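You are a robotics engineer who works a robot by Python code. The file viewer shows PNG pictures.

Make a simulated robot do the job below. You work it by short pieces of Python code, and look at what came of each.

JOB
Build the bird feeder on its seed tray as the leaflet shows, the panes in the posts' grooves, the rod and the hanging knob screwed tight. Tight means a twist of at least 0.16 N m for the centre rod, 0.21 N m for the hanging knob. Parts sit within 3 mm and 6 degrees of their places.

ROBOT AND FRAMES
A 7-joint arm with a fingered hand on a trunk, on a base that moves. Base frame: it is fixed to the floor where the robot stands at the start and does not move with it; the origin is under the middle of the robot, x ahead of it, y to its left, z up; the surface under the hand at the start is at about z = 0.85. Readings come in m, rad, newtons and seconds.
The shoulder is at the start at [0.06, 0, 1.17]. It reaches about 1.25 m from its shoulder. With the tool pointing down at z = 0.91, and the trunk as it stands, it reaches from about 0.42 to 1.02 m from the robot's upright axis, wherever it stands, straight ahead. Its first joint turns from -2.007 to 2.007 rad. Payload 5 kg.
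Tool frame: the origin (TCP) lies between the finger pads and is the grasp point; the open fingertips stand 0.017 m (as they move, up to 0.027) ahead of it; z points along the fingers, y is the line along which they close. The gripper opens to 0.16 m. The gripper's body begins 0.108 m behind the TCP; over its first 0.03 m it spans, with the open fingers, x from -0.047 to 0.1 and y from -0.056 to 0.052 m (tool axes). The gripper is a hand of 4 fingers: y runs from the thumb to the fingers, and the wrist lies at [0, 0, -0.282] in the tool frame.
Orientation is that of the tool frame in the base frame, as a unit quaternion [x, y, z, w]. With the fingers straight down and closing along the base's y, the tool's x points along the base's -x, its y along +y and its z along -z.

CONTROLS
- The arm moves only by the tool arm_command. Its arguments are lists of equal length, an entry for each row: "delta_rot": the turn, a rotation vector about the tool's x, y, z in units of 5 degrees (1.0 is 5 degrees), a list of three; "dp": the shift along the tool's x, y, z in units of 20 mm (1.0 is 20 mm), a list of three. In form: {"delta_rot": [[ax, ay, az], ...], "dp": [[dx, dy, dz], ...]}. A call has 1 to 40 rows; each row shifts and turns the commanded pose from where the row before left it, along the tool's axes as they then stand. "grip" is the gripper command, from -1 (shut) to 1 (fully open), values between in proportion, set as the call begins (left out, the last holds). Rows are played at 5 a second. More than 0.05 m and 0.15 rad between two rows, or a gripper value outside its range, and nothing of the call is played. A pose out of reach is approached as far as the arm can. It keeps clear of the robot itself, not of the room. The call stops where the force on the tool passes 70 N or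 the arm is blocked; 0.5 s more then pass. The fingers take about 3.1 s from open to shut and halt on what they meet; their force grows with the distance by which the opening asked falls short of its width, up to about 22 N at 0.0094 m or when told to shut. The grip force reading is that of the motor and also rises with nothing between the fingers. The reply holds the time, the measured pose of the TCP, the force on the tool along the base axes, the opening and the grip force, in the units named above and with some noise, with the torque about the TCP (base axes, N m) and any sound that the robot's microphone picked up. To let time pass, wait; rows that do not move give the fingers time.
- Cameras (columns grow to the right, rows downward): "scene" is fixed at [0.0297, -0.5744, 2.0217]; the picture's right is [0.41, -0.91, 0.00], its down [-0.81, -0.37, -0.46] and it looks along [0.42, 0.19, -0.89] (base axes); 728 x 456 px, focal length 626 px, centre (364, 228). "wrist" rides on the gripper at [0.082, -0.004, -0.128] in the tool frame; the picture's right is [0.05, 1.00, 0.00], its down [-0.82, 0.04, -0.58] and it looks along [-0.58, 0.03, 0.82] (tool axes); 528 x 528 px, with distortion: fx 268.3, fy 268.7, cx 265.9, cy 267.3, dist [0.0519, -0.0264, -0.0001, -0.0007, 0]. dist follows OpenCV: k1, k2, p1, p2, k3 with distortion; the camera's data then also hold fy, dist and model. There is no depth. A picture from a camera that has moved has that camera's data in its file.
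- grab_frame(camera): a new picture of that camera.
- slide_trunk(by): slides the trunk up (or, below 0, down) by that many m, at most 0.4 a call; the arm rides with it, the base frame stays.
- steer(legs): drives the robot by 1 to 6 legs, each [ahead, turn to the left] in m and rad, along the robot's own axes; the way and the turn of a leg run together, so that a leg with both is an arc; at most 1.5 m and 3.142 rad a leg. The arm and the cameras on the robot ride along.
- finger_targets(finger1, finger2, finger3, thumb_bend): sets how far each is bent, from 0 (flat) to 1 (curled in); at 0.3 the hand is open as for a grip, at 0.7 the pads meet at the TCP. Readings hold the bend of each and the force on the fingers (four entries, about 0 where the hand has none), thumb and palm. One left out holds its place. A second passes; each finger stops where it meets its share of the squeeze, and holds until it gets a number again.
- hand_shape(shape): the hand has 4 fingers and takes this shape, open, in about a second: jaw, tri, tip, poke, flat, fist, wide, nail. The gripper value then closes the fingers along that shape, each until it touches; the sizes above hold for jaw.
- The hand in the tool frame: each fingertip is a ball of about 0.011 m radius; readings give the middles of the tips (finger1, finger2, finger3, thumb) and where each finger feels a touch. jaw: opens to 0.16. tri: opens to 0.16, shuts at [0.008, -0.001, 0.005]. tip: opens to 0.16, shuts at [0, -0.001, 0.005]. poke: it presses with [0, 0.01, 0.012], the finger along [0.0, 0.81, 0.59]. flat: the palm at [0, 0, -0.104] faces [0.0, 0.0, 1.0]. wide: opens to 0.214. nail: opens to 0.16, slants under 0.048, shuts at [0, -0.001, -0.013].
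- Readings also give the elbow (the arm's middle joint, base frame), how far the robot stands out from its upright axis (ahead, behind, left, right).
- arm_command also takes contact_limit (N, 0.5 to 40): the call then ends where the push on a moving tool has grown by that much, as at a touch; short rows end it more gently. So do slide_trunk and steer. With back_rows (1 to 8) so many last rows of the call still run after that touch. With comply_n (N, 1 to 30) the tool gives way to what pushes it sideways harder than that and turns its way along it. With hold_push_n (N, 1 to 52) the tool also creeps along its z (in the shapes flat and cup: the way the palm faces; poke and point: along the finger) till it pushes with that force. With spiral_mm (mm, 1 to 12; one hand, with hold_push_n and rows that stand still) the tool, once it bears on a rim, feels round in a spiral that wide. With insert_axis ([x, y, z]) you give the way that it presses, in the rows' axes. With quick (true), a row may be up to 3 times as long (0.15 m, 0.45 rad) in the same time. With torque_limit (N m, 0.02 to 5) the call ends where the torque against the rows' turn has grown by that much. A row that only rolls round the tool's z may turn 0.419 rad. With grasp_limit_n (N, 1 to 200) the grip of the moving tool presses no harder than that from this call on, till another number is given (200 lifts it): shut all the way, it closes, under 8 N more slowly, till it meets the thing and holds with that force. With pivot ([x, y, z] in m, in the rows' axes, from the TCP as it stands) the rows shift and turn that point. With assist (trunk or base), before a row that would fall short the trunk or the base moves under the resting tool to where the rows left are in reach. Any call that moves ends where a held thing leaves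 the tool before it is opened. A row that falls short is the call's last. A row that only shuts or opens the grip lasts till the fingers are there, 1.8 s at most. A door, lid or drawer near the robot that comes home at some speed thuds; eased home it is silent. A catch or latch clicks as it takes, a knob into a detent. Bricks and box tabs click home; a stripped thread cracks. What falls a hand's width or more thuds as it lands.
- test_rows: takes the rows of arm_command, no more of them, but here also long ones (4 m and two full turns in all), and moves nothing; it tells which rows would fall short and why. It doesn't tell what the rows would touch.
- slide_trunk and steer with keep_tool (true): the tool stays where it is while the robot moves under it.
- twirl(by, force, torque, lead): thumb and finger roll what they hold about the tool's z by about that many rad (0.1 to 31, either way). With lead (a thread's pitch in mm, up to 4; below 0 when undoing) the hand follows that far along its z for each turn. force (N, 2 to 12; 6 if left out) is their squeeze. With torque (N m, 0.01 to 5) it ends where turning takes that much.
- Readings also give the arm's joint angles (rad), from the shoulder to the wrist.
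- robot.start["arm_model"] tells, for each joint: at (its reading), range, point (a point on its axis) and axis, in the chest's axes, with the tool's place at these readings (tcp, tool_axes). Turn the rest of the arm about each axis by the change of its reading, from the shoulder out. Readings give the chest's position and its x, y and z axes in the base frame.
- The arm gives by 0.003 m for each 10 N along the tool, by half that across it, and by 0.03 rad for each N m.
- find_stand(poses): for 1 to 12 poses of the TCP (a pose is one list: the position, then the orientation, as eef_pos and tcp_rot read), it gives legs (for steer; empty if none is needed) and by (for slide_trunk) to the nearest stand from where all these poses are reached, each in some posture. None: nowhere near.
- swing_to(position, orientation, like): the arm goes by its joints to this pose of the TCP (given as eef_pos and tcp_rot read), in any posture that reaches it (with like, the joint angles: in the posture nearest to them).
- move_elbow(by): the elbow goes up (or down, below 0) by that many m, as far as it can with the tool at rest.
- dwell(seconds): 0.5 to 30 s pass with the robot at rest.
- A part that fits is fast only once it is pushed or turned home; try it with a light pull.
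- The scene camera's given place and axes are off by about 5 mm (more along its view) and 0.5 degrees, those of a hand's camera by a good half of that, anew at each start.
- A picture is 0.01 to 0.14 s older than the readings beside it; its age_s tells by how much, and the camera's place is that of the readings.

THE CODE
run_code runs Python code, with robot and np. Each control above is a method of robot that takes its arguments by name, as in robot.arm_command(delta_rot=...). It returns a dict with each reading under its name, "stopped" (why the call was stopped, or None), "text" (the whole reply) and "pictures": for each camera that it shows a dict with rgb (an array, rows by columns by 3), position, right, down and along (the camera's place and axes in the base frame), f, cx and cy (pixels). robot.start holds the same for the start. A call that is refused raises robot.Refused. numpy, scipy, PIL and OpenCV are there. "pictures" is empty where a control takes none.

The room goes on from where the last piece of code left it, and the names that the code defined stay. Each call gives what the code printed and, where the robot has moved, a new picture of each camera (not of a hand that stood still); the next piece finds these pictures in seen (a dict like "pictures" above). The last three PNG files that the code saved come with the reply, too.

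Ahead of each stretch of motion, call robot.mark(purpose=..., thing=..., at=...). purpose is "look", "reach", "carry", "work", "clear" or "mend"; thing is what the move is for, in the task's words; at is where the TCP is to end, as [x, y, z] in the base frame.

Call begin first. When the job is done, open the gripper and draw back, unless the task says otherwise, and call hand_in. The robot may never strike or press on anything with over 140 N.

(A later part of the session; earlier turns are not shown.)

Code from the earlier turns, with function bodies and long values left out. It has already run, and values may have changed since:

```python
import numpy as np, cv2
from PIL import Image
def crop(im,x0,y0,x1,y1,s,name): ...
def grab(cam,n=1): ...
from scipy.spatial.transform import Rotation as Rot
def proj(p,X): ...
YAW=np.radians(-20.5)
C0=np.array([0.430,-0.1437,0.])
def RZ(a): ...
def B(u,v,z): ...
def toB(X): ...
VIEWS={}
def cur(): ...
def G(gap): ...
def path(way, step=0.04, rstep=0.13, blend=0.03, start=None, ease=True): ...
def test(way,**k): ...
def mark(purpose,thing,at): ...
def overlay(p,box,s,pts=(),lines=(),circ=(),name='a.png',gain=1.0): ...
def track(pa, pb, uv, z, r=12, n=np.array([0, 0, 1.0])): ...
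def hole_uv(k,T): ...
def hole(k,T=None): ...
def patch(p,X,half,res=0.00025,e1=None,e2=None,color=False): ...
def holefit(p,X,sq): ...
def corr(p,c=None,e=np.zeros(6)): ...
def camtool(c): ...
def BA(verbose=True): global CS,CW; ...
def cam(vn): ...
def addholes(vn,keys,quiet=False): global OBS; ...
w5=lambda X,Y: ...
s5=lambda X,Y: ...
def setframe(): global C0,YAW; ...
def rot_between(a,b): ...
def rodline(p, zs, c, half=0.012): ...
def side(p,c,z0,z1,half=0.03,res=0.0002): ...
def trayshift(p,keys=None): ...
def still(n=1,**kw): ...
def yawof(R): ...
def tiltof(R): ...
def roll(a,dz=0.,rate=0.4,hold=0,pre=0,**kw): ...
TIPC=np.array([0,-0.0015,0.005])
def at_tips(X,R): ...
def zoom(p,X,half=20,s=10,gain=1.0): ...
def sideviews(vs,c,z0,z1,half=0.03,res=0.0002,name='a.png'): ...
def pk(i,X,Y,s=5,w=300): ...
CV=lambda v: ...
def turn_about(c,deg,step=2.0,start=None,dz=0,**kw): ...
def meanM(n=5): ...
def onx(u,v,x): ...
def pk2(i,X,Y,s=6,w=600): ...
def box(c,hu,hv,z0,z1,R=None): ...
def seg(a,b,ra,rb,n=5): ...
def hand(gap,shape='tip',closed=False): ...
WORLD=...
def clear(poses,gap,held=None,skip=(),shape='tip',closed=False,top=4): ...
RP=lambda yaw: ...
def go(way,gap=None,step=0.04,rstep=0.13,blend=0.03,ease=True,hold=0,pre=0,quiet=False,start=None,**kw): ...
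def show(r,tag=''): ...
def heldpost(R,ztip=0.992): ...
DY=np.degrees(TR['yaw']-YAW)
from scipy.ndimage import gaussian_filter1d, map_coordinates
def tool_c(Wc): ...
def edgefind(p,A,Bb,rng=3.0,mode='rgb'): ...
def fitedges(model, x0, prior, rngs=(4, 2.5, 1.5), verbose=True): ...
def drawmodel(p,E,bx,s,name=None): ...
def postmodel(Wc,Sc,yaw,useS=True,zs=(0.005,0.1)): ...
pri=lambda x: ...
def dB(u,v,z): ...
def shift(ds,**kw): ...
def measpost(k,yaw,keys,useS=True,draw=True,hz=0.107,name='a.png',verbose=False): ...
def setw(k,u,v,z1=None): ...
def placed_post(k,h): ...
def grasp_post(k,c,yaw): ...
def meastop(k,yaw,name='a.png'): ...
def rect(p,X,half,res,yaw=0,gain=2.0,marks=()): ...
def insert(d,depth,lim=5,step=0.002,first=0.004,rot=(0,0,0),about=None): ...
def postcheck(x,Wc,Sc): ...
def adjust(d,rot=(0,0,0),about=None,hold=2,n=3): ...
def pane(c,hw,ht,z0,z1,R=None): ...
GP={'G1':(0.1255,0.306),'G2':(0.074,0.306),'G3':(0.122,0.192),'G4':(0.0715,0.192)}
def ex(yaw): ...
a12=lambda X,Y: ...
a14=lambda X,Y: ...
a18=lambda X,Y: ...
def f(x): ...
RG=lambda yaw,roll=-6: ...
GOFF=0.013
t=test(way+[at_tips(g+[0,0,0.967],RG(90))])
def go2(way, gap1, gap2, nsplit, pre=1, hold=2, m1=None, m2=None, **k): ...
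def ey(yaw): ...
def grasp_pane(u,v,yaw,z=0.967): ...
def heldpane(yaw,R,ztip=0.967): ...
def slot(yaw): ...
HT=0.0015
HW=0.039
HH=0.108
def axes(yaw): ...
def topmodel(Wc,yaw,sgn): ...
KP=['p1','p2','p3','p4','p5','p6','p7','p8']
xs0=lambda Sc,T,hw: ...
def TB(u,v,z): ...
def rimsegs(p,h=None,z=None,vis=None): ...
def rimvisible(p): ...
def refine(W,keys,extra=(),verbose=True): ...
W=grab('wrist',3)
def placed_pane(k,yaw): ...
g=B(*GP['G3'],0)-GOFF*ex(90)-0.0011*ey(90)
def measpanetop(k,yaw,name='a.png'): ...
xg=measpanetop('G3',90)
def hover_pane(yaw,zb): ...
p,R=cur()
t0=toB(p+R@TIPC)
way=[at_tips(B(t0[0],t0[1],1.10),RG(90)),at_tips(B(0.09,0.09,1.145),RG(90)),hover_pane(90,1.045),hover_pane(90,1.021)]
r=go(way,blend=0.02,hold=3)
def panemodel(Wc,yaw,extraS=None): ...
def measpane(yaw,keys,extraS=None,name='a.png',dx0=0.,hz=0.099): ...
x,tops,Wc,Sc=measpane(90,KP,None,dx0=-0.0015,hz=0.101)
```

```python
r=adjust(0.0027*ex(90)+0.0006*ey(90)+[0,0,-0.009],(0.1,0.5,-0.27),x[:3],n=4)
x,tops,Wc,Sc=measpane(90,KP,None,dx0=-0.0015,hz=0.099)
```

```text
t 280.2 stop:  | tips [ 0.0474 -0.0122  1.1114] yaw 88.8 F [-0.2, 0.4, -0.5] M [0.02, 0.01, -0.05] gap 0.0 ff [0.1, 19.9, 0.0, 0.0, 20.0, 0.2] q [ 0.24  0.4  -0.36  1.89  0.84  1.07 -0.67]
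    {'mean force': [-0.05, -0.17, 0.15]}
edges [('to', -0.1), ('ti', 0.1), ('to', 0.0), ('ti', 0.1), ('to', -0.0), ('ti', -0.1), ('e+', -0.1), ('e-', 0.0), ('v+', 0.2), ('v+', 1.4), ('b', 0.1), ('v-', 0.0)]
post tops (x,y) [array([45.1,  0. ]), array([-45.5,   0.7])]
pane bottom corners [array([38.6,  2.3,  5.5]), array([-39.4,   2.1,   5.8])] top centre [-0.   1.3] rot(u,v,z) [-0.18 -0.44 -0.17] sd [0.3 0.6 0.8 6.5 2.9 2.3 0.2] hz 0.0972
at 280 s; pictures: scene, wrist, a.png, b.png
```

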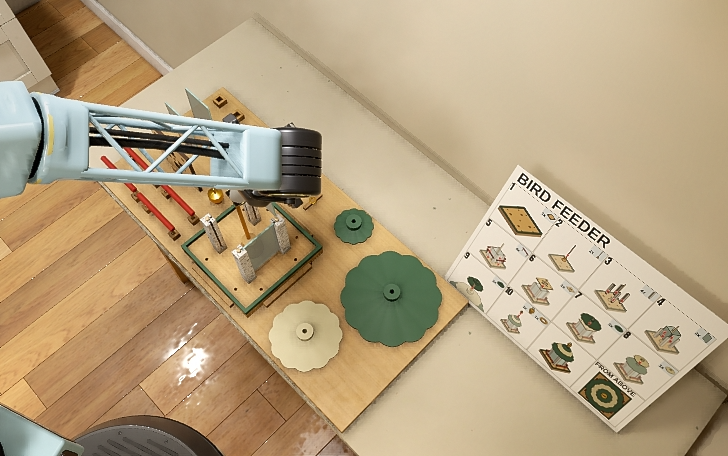

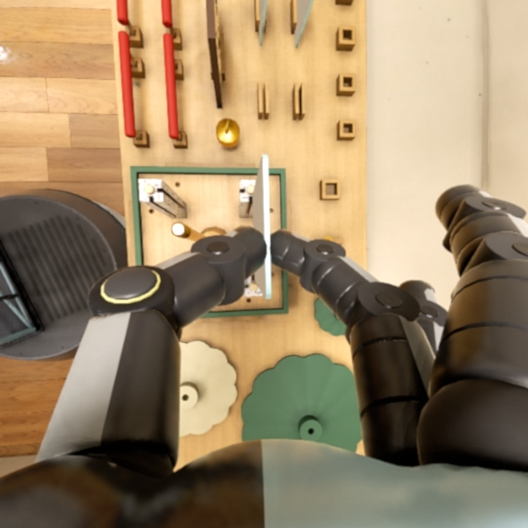

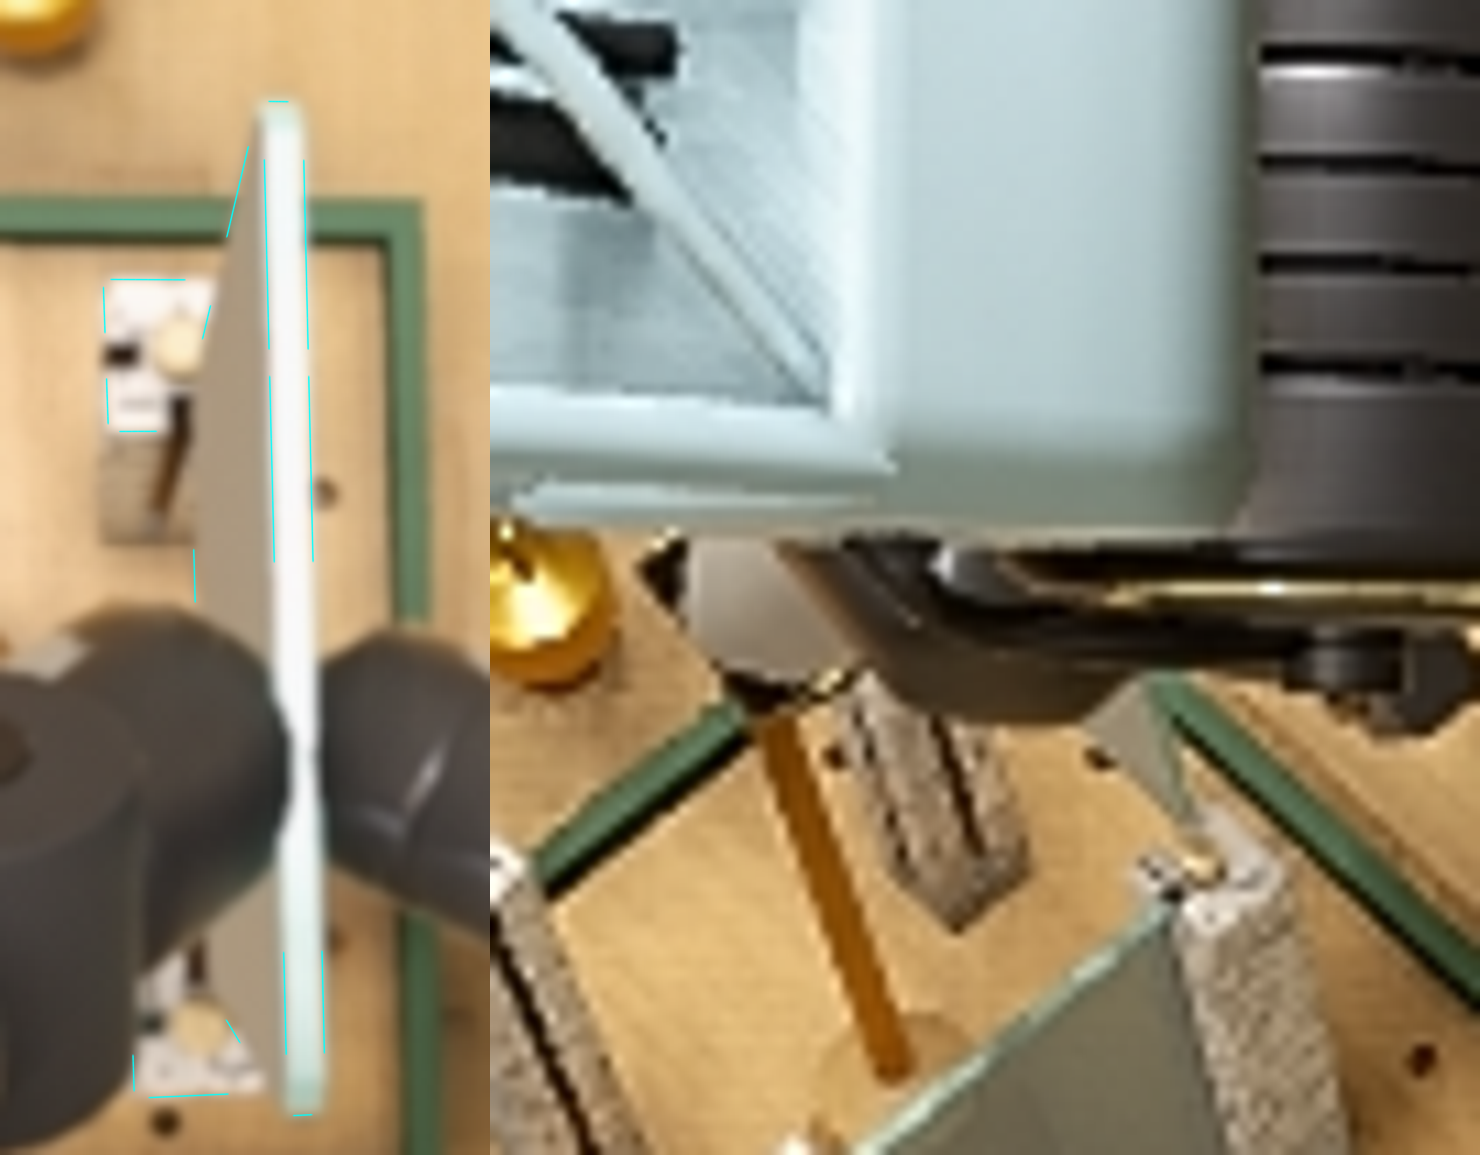

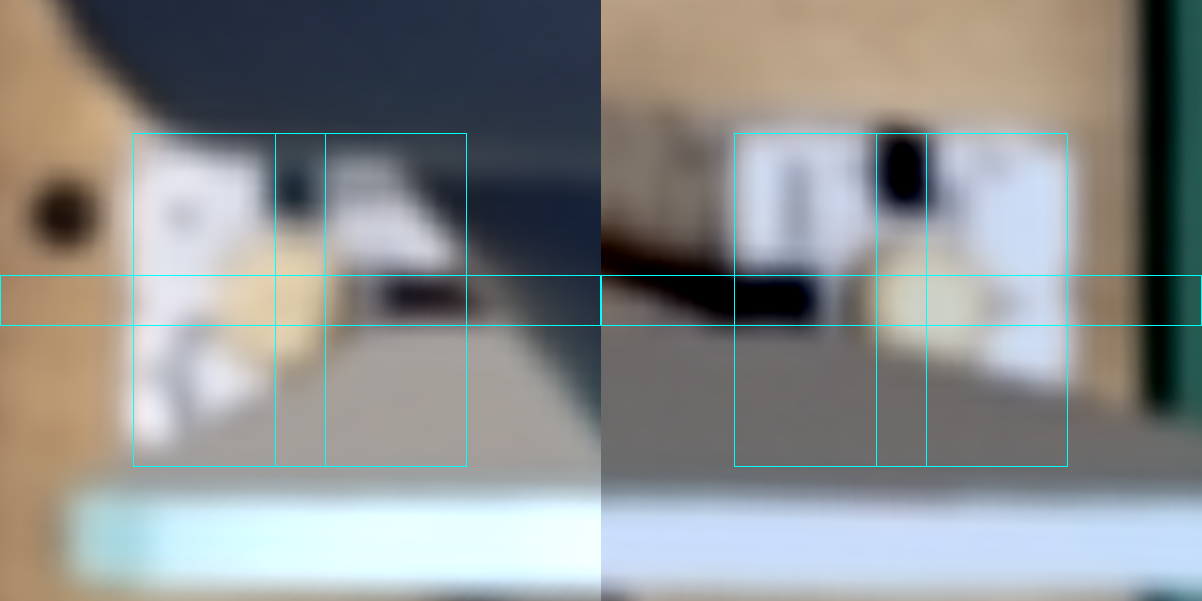

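```python
r=adjust(0.0002*ex(90)-0.0022*ey(90)+[0,0,-0.0015],(0,0,0.1),x[:3],n=2)
x,tops,Wc,Sc=measpane(90,KP,None,dx0=-0.0015,hz=0.098)
```

```text
t 281.1 stop:  | tips [ 0.0441 -0.011   1.1098] yaw 88.8 F [-0.5, -0.3, -0.2] M [0.01, 0.01, 0.03] gap 0.0 ff [0.0, 19.9, 0.0, 0.0, 19.9, 0.0] q [ 0.24  0.4  -0.36  1.9   0.84  1.06 -0.68]
    {'mean force': [0.05, -0.05, 0.14]}
edges [('to', -0.1), ('ti', 0.1), ('to', 0.1), ('ti', 0.1), ('to', 0.0), ('ti', -0.1), ('e+', -0.1), ('e-', 0.0), ('v+', 0.1), ('v+', 1.3), ('b', 0.1), ('v-', -0.2)]
post tops (x,y) [array([45.2,  0. ]), array([-45.8,  -2.5])]
pane bottom corners [array([39.2, -0.6,  4. ]), array([-38.8,  -0.8,   4. ])] top centre [ 0.2 -1.8] rot(u,v,z) [-0.01 -0.57 -0.2 ] sd [0.3 0.6 0.8 6.2 2.9 2.3 0.2] hz 0.0972
at 281 s; pictures: scene, wrist, a.png, b.png
```

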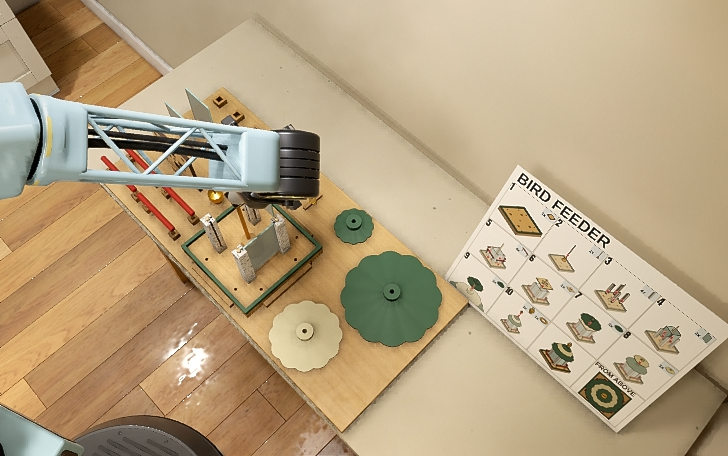

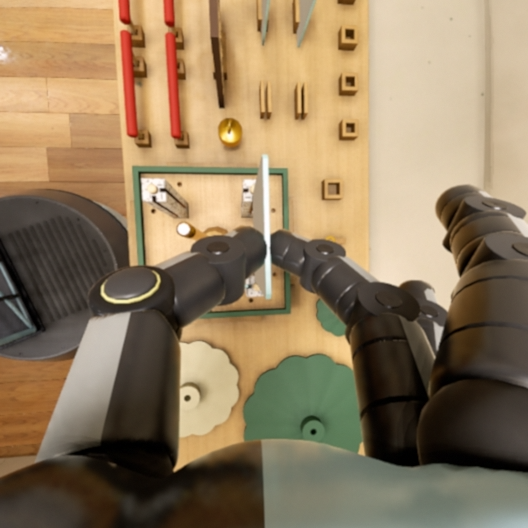

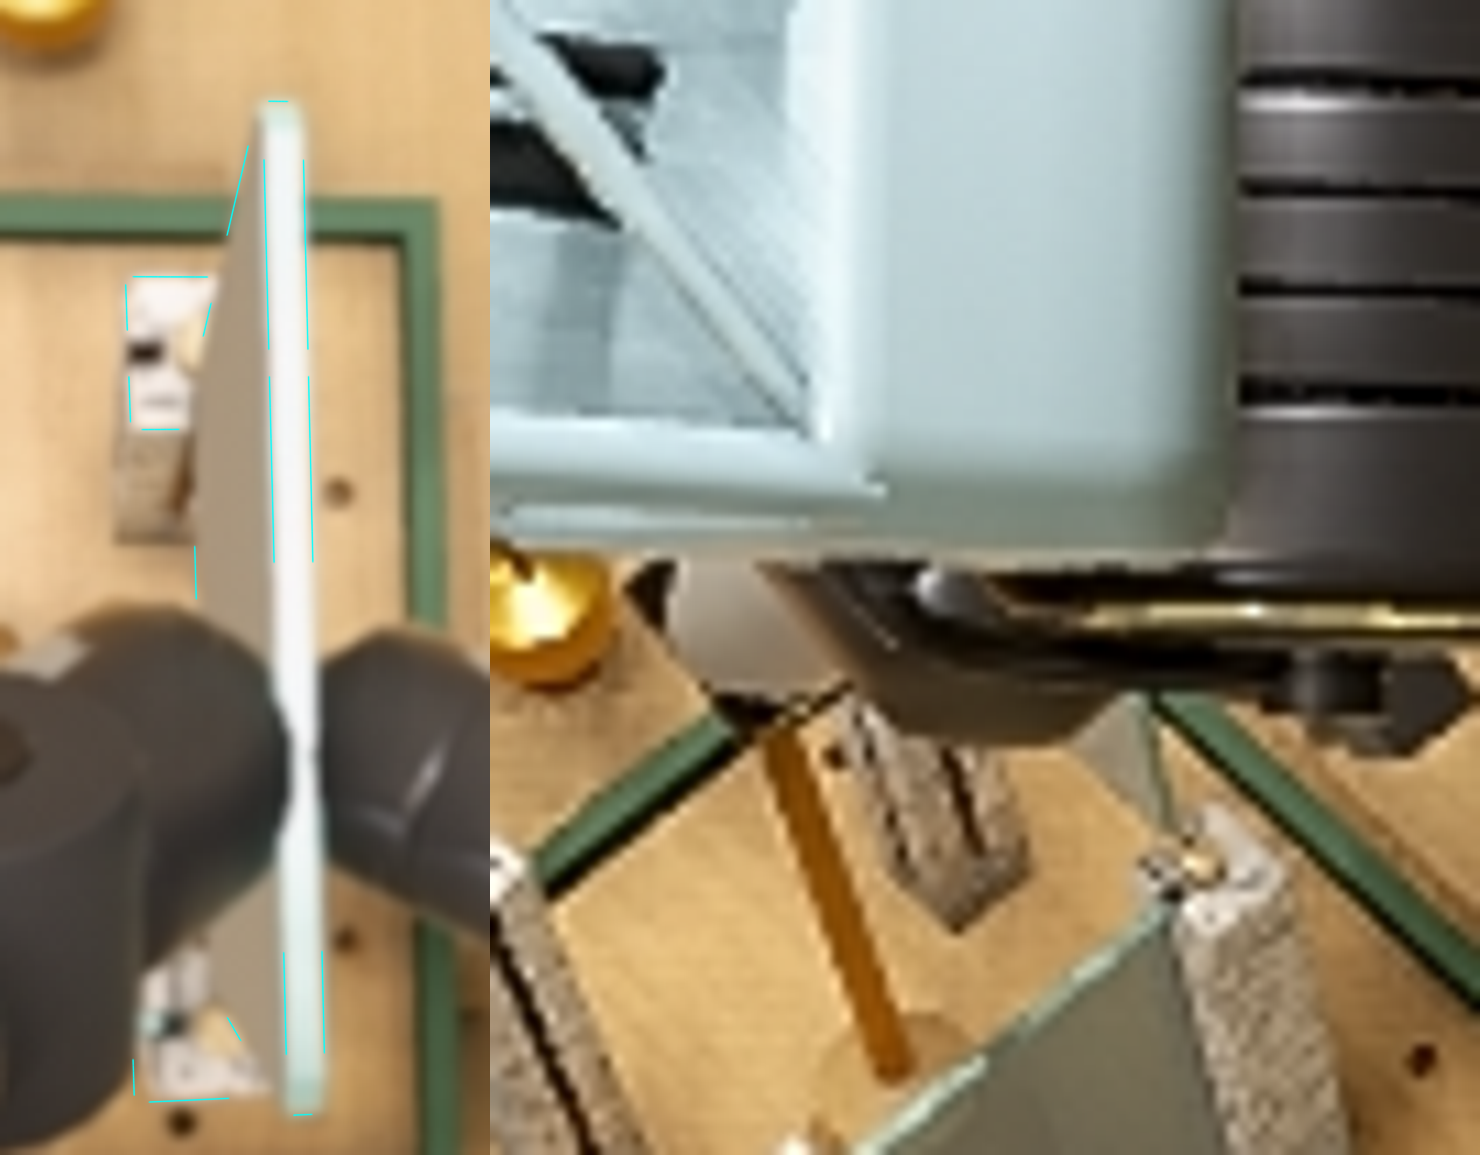

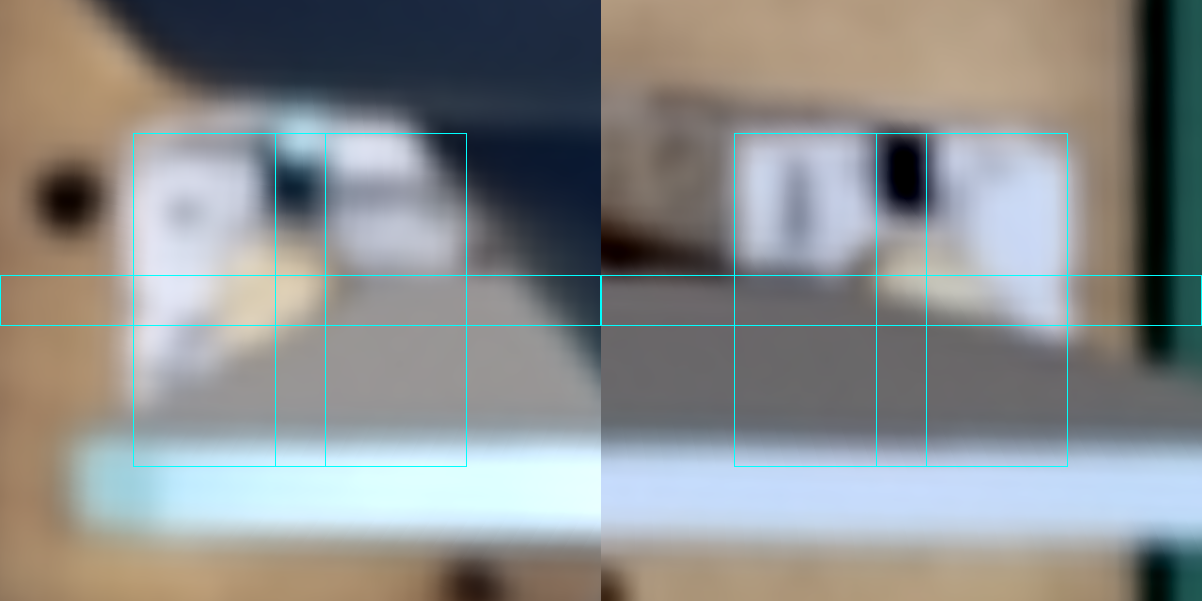

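```python
r=insert(-0.0003*ex(90)+0.0006*ey(90),0.016,lim=2,step=0.0015,first=0.001,rot=(0,0.15,0.12),about=x[:3])
W=grab('wrist',3); Wc=refine(W,KP,verbose=False); p,R=tool_c(Wc); print(toB(p+R@TIPC))
crop(W['rgb'],220,140,310,310,7,'a.png')
```

```text
t 284.2 stop:  | tips [ 0.0452 -0.0107  1.0925] yaw 88.6 F [-0.3, 0.8, -0.8] M [0.0, 0.02, -0.01] gap 0.0 ff [0.0, 19.9, 0.0, 0.1, 19.8, 0.1] q [ 0.25  0.43 -0.35  1.91  0.87  1.05 -0.7 ]
[ 0.045  -0.0104  1.0923]
at 284 s; pictures: scene, wrist, a.png
```

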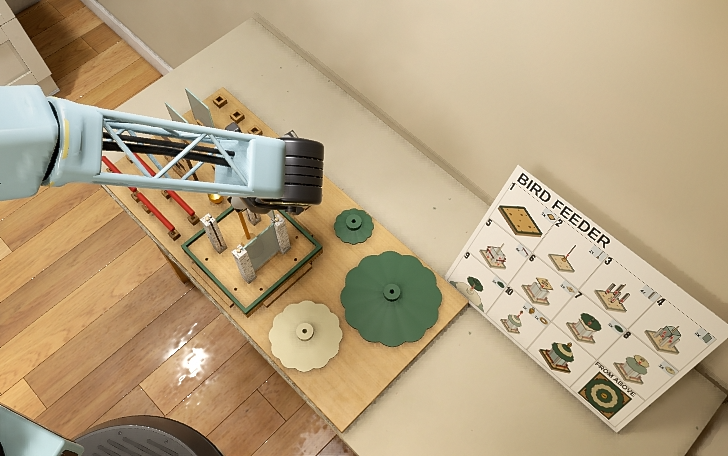

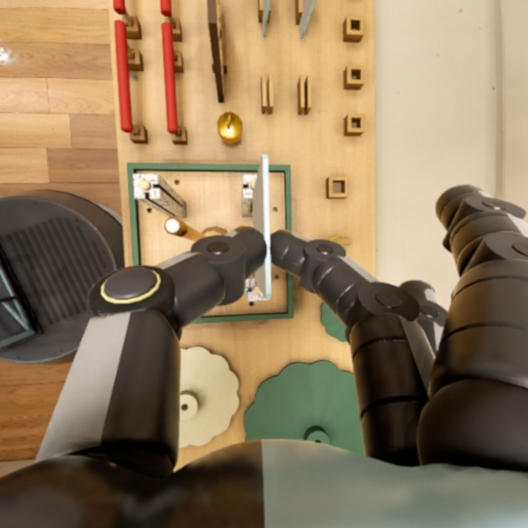

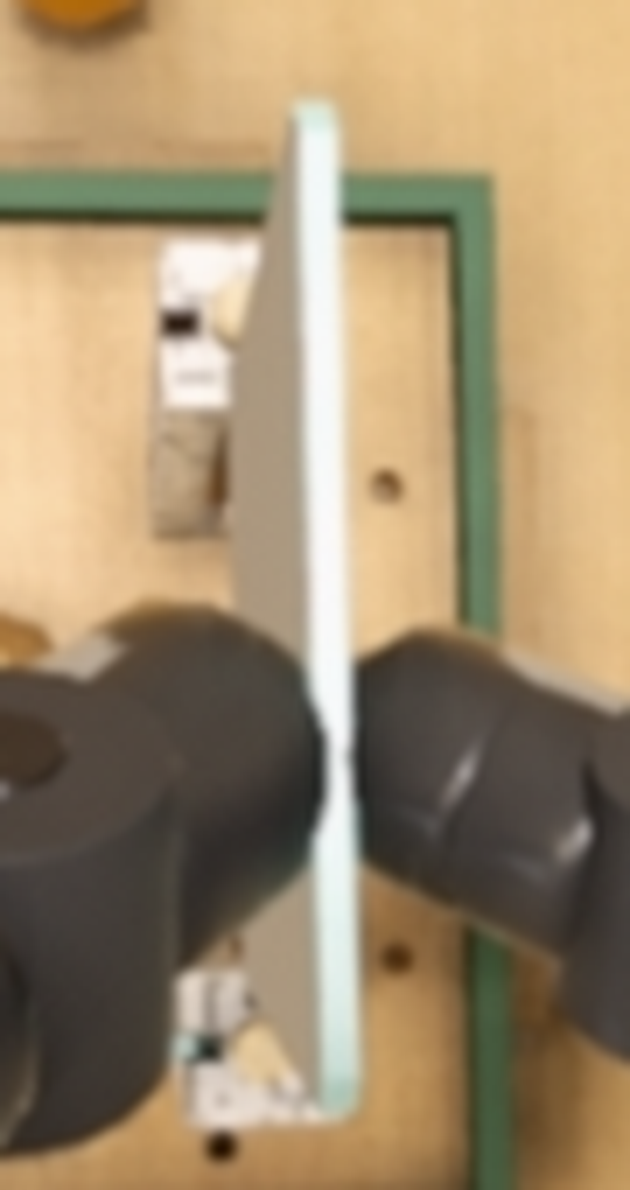

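```python
mark('carry','pane',cur()[0]+[0,0,-0.094])
r=shift([np.array([0,0,-0.099])],step=0.005,ease=False,contact_limit=4)
W=grab('wrist',3); Wc=refine(W,KP,verbose=False); p,R=tool_c(Wc); print(toB(p+R@TIPC))
crop(W['rgb'],150,100,370,340,4,'a.png')
```

```text
t 288.9 stop: stopped in row 20: the force on the tool changed by as much as was ask | tips [ 0.0447 -0.012   0.9974] yaw 88.4 F [-0.1, -0.5, 1.9] M [0.0, 0.03, 0.05] gap 0.0 ff [0.0, 20.8, 0.1, 0.0, 20.7, 0.1] q [ 0.28  0.56 -0.31  1.96  0.98  0.95 -0.87]
[ 0.045  -0.0111  0.9978]
at 289 s; pictures: scene, wrist, a.png
```

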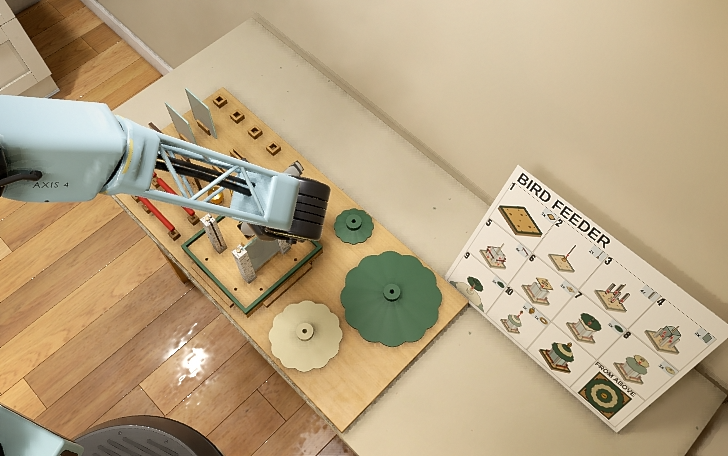

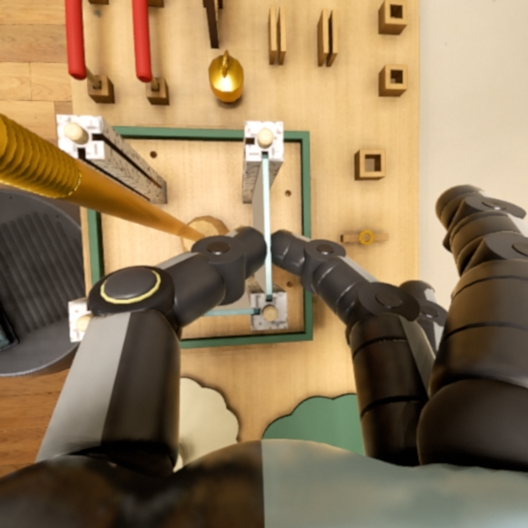

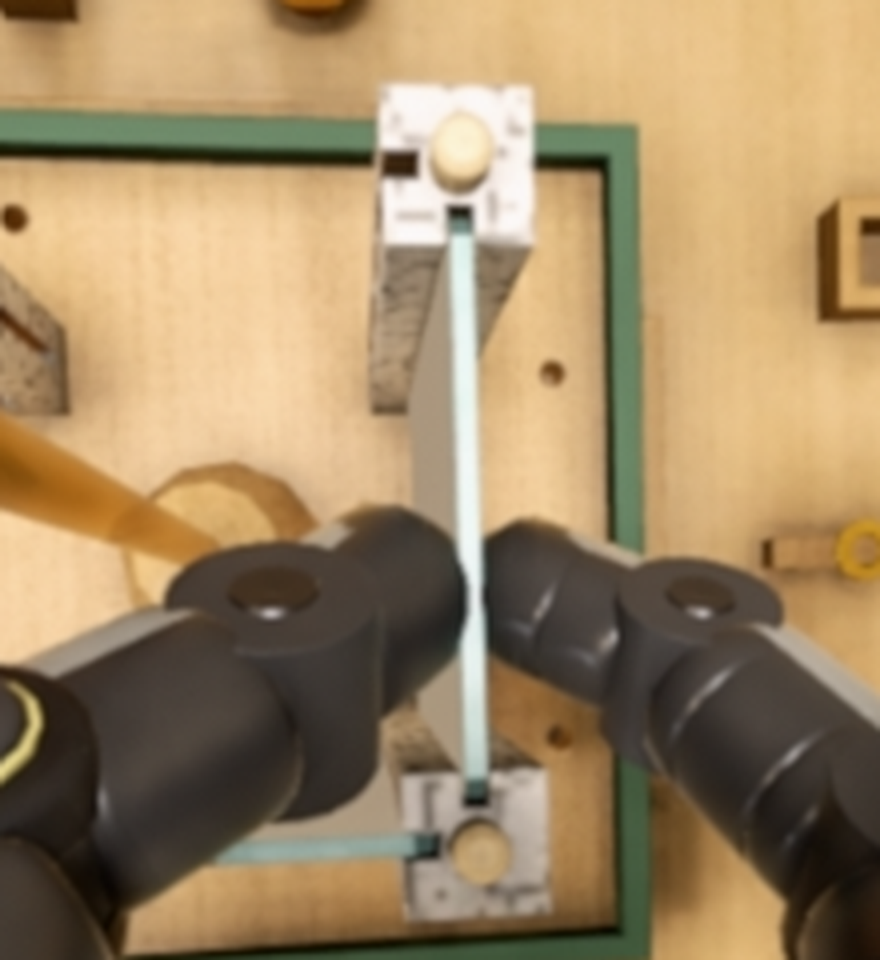

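```python
VIEWS['w24']=W; placed_pane('G3',90)
def gp(k,y,z=0.967,R=None): return at_tips(B(*GP[k],z)-GOFF*ex(y)-0.0011*ey(y),RG(y) if R is None else R)
for k,y,sk in [('G1',270,()),('G1',90,()),('G2',270,()),('G2',270,('G1',)),('G1',90,('G2',))]:
    for cl,gap in ((False,0.011),(True,0.0)):
        print(k,y,sk,'closed' if cl else 'open',end=' '); clear([gp(k,y)],gap,skip=(k,)+sk,closed=cl,top=3)
L=box(B(0.0155,0.2515,0),0.004,0.062,0.868,0.992)+sum([pane(B(*GP[k],0),0.039,0.0015,0.868,0.976) for k in ('G1','G2')],[])
_=overlay(corr(VIEWS['w20']),(120,0,370,250),5,lines=L)
```

```text
G1 270 () open clearance: [('ceil', 'idle', 5, 0.0), ('G2', 'finger', 8, 0.0), ('G2', 'idle', 41, 0.0)] rows 0
G1 270 () closed clearance: [('ceil', 'idle', -6, 0.0), ('G2', 'finger', 12, 0.0), ('G2', 'idle', 28, 0.0)] rows 0
G1 90 () open clearance: [('G2', 'thumb', 2, 0.0), ('ceil', 'thumb', 33, 0.0), ('G2', 'finger', 56, 0.0)] rows 0
G1 90 () closed clearance: [('G2', 'thumb', 5, 0.0), ('ceil', 'thumb', 37, 0.0), ('G2', 'finger', 51, 0.0)] rows 0
G2 270 () open clearance: [('G1', 'thumb', 2, 0.0), ('ceil', 'finger', 19, 0.0), ('ceil', 'idle', 38, 0.0)] rows 0
G2 270 () closed clearance: [('G1', 'thumb', 5, 0.0), ('ceil', 'finger', 22, 0.0), ('ceil', 'idle', 23, 0.0)] rows 0
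G2 270 ('G1',) open clearance: [('ceil', 'finger', 19, 0.0), ('ceil', 'idle', 38, 0.0), ('perches', 'idle', 50, 0.0)] rows 0
G2 270 ('G1',) closed clearance: [('ceil', 'finger', 22, 0.0), ('ceil', 'idle', 23, 0.0), ('perches', 'idle', 38, 0.0)] rows 0
G1 90 ('G2',) open clearance: [('ceil', 'thumb', 33, 0.0), ('ceil', 'palm', 62, 0.0), ('board', 'thumb', 83, 0.0)] rows 0
G1 90 ('G2',) closed clearance: [('ceil', 'thumb', 37, 0.0), ('ceil', 'palm', 62, 0.0), ('board', 'idle', 81, 0.0)] rows 0
at 289 s; pictures: a.png
```

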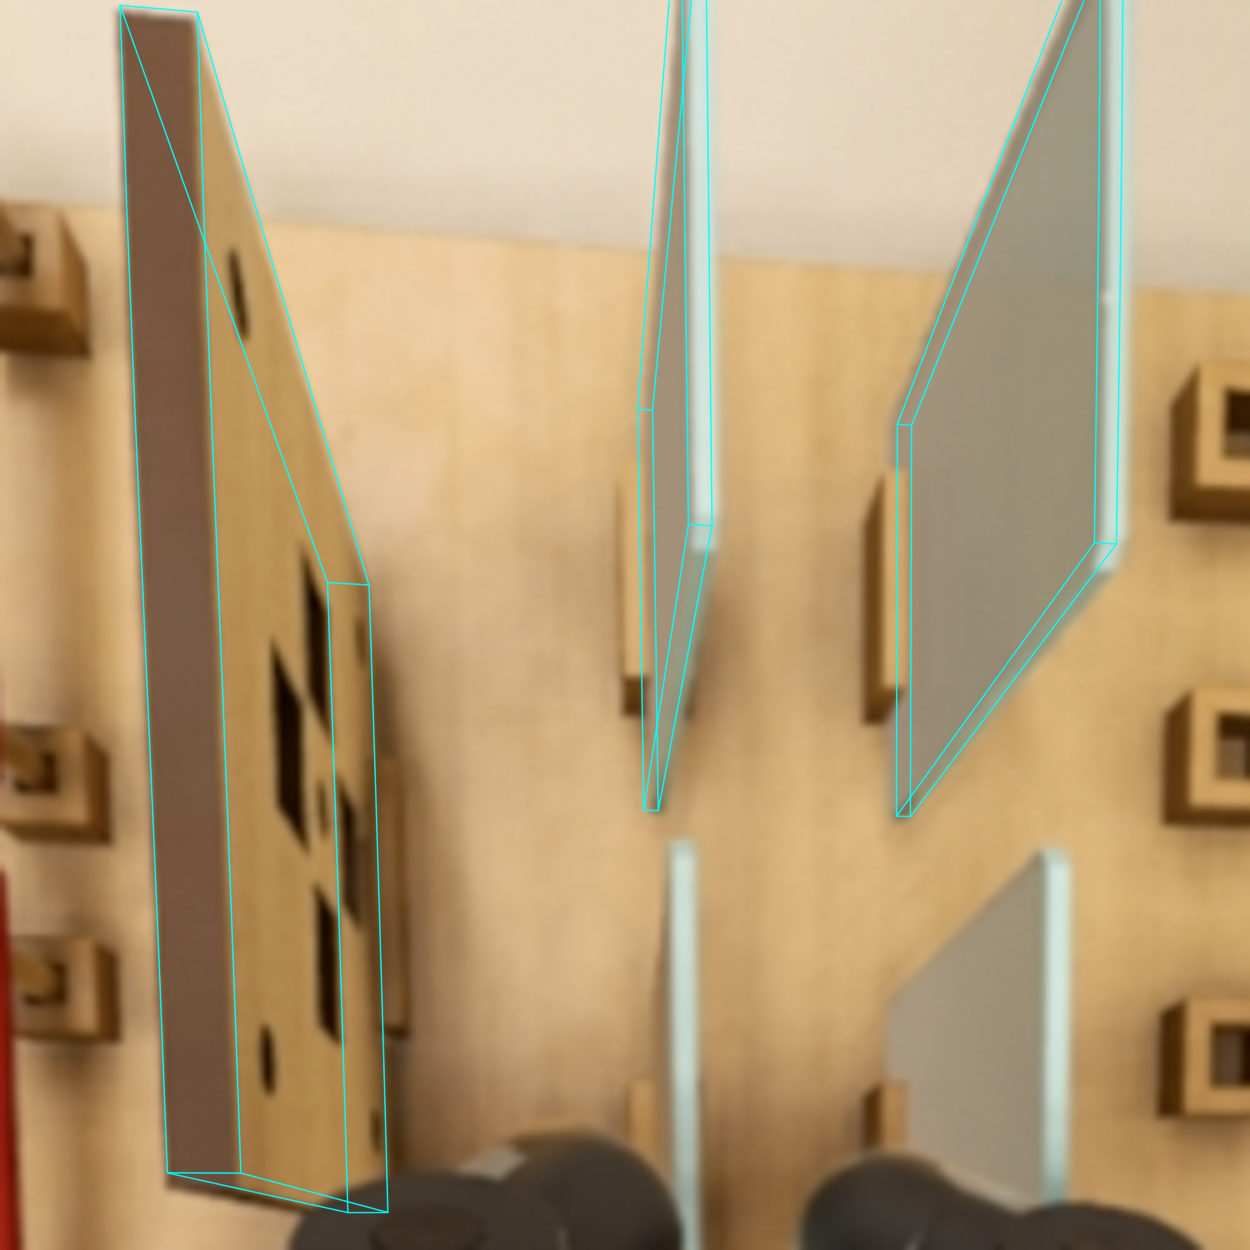

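```python
WORLD['ceil']=(0.0155,0.2505,0.004,0.062,0.87,0.992)
p,R=cur(); t0=p+R@TIPC; g=B(*GP['G1'],0)-GOFF*ex(90)+0.001*ey(90)
way=[at_tips(t0+[0,0,0.03],R),at_tips(t0+[0,0,0.075]+0.025*ey(90),RG(90)),at_tips(B(0.125,0.06,1.09),RG(90)),at_tips(g+[0,0,1.04],RG(90)),at_tips(g+[0,0,0.996],RG(90))]
clear(path(way,blend=0.02),0.010,top=6)
mark('clear','pane',way[1][0]); r=still(1,grip=G(0.010))
mark('reach','pane',way[-1][0]); r=go(way,blend=0.02,hold=2)
xg=measpanetop('G1',90)
```

```text
clearance: [('G3', 'finger', 3, 0.0), ('G3', 'thumb', 4, 0.5), ('rod', 'thumb', 6, 0.0), ('G4', 'thumb', 9, 0.0), ('P3', 'finger', 10, 0.0), ('P3', 'thumb', 12, 0.25)] rows 14
 t 293.8 stop:  | tips [0.1271 0.2991 0.9953] yaw 90.0 F [-0.7, -0.4, 0.5] M [-0.02, -0.02, 0.02] gap 0.0095 ff [0.0, 0.0, 0.0, 0.1, 0.1, 0.1] q [-0.08  0.7  -0.19  1.66  0.99  0.77 -0.4 ]
    {'mean force': [0.32, -0.02, -0.27]}
edges [('to', -0.1), ('ti', 0.2), ('to', 0.1), ('ti', -0.1), ('e+', -0.2), ('e-', 0.2)]
pane top [0.1284 0.3084] 0.1909803939911206
at 294 s; pictures: scene, wrist, a.png
```

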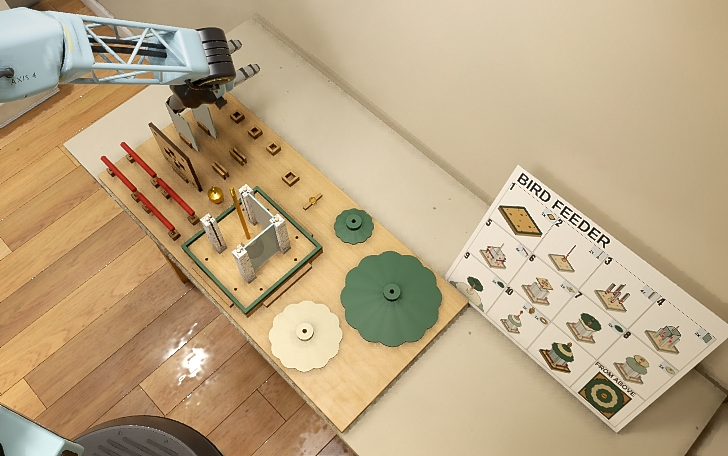

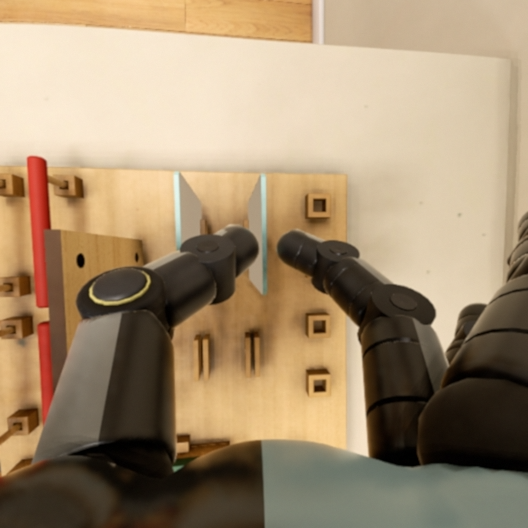

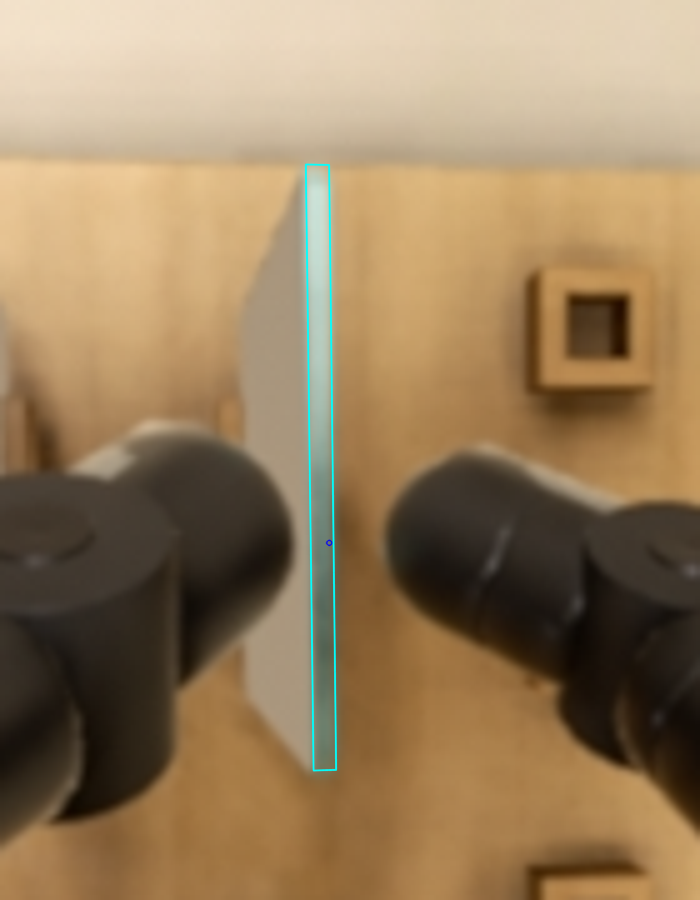

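```python
r=grasp_pane(xg[0],xg[1],90,z=0.9672); assert r['finger forces'][1]>15 and not r['stopped']
p,R=cur(); t0=toB(p+R@TIPC)
way=[at_tips(B(t0[0],t0[1],1.11),RG(90)),at_tips(B(0.09,0.2,1.145),RG(125)),at_tips(B(0.015,0.075,1.15),RG(172)),hover_pane(180,1.04),hover_pane(180,1.020)]
clear(path(way,rstep=0.14,blend=0.02),0.003,held=heldpane(90,RG(90)),skip=('G1',('board','held')),closed=True,top=6); t=test(way+[hover_pane(180,0.9)])['text']; print(t[:100]); assert t.startswith('every')
mark('carry','pane',way[-1][0]); r=go(way,rstep=0.14,blend=0.02,hold=3)
x,tops,Wc,Sc=measpane(180,KP,None,hz=0.098)
```

```text
t 296.5 stop:  | tips [0.1277 0.2961 0.967 ] yaw 90.0 F [-0.3, -0.4, 0.5] M [-0.01, 0.0, -0.03] gap 0.0001 ff [0.0, 13.2, 0.1, 0.0, 13.3, 0.0] q [-0.07  0.73 -0.19  1.67  1.02  0.74 -0.46]
    {'mean force': [0.24, -0.19, 0.02]}
[None, [-0.0002, 0.0015, 0.0048], None, [0.0004, -0.0023, 0.0054]] [[0.0292, 0.121, -0.0114], [-0.0005, 0.0087, 0.0068], [-0.0302, 0.1209, -0.013], [0.0003, -0.012, 0.0042]]
Traceback (most recent call last):
  File "code86", line 2, in <module>
    r=grasp_pane(xg[0],xg[1],90,z=0.9672); assert r['finger forces'][1]>15 and not r['stopped']
                                                  ^^^^^^^^^^^^^^^^^^^^^^^^^^^^^^^^^^^^^^^^^^^^^
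AssertionError
at 297 s; pictures: scene, wrist
```

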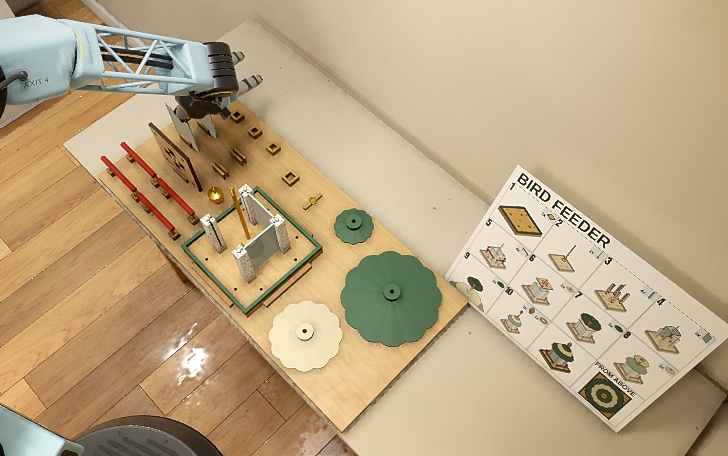

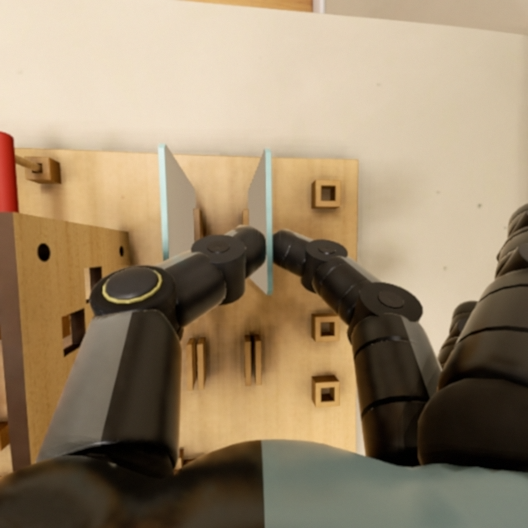

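```python
p,R=cur(); t0=toB(p+R@TIPC)
way=[at_tips(B(t0[0],t0[1],1.11),RG(90)),at_tips(B(0.09,0.2,1.145),RG(125)),at_tips(B(0.015,0.075,1.15),RG(172)),hover_pane(180,1.04),hover_pane(180,1.020)]
clear(path(way,rstep=0.14,blend=0.02),0.003,held=heldpane(90,RG(90)),skip=('G1',('board','held')),closed=True,top=6); t=test(way+[hover_pane(180,0.9)])['text']; print(t[:100]); assert t.startswith('every')
mark('carry','pane',way[-1][0]); r=go(way,rstep=0.14,blend=0.02,hold=3,pre=1)
x,tops,Wc,Sc=measpane(180,KP,None,hz=0.098)
```

```text
clearance: [('G2', 'thumb', 4, 0.0), ('P4pin', 'held', 6, 18.0), ('P2pin', 'held', 6, 18.0), ('P4', 'held', 11, 18.0), ('P2', 'held', 11, 18.0), ('rod', 'thumb', 12, 18.0)] rows 18
every row is in reach
fingertips at the last pose, as now bent (base frame): [[0.495, 0.005, 1.04], 
 t 301.1 stop:  | tips [0.0149 0.0419 1.1189] yaw 179.3 F [-0.5, 0.0, -0.2] M [-0.02, 0.01, -0.04] gap 0.0001 ff [0.0, 19.1, 0.1, 0.0, 19.1, 0.0] q [ 0.18  0.63 -0.13  1.47  0.22  1.61 -1.53]
    {'mean force': [-0.08, -0.2, -0.55]}
edges [('to', -0.0), ('ti', 0.0), ('to', 0.2), ('ti', 0.0), ('to', 0.0), ('ti', -0.2), ('e+', -0.1), ('e-', -0.1), ('v+', -0.2), ('v+', 0.4), ('b', -0.0), ('v-', 1.2)]
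post tops (x,y) [array([45. , -0.2]), array([-45.3,   0. ])]
pane bottom corners [array([37.5, -4.4, 15.7]), array([-40.4,  -5. ,  16.7])] top centre [-0.2 -2.1] rot(u,v,z) [-1.38 -0.69 -0.49] sd [ 1.   0.5  0.9  4.8 10.9  2.9  0.2] hz 0.0947
at 301 s; pictures: scene, wrist, a.png, b.png
```

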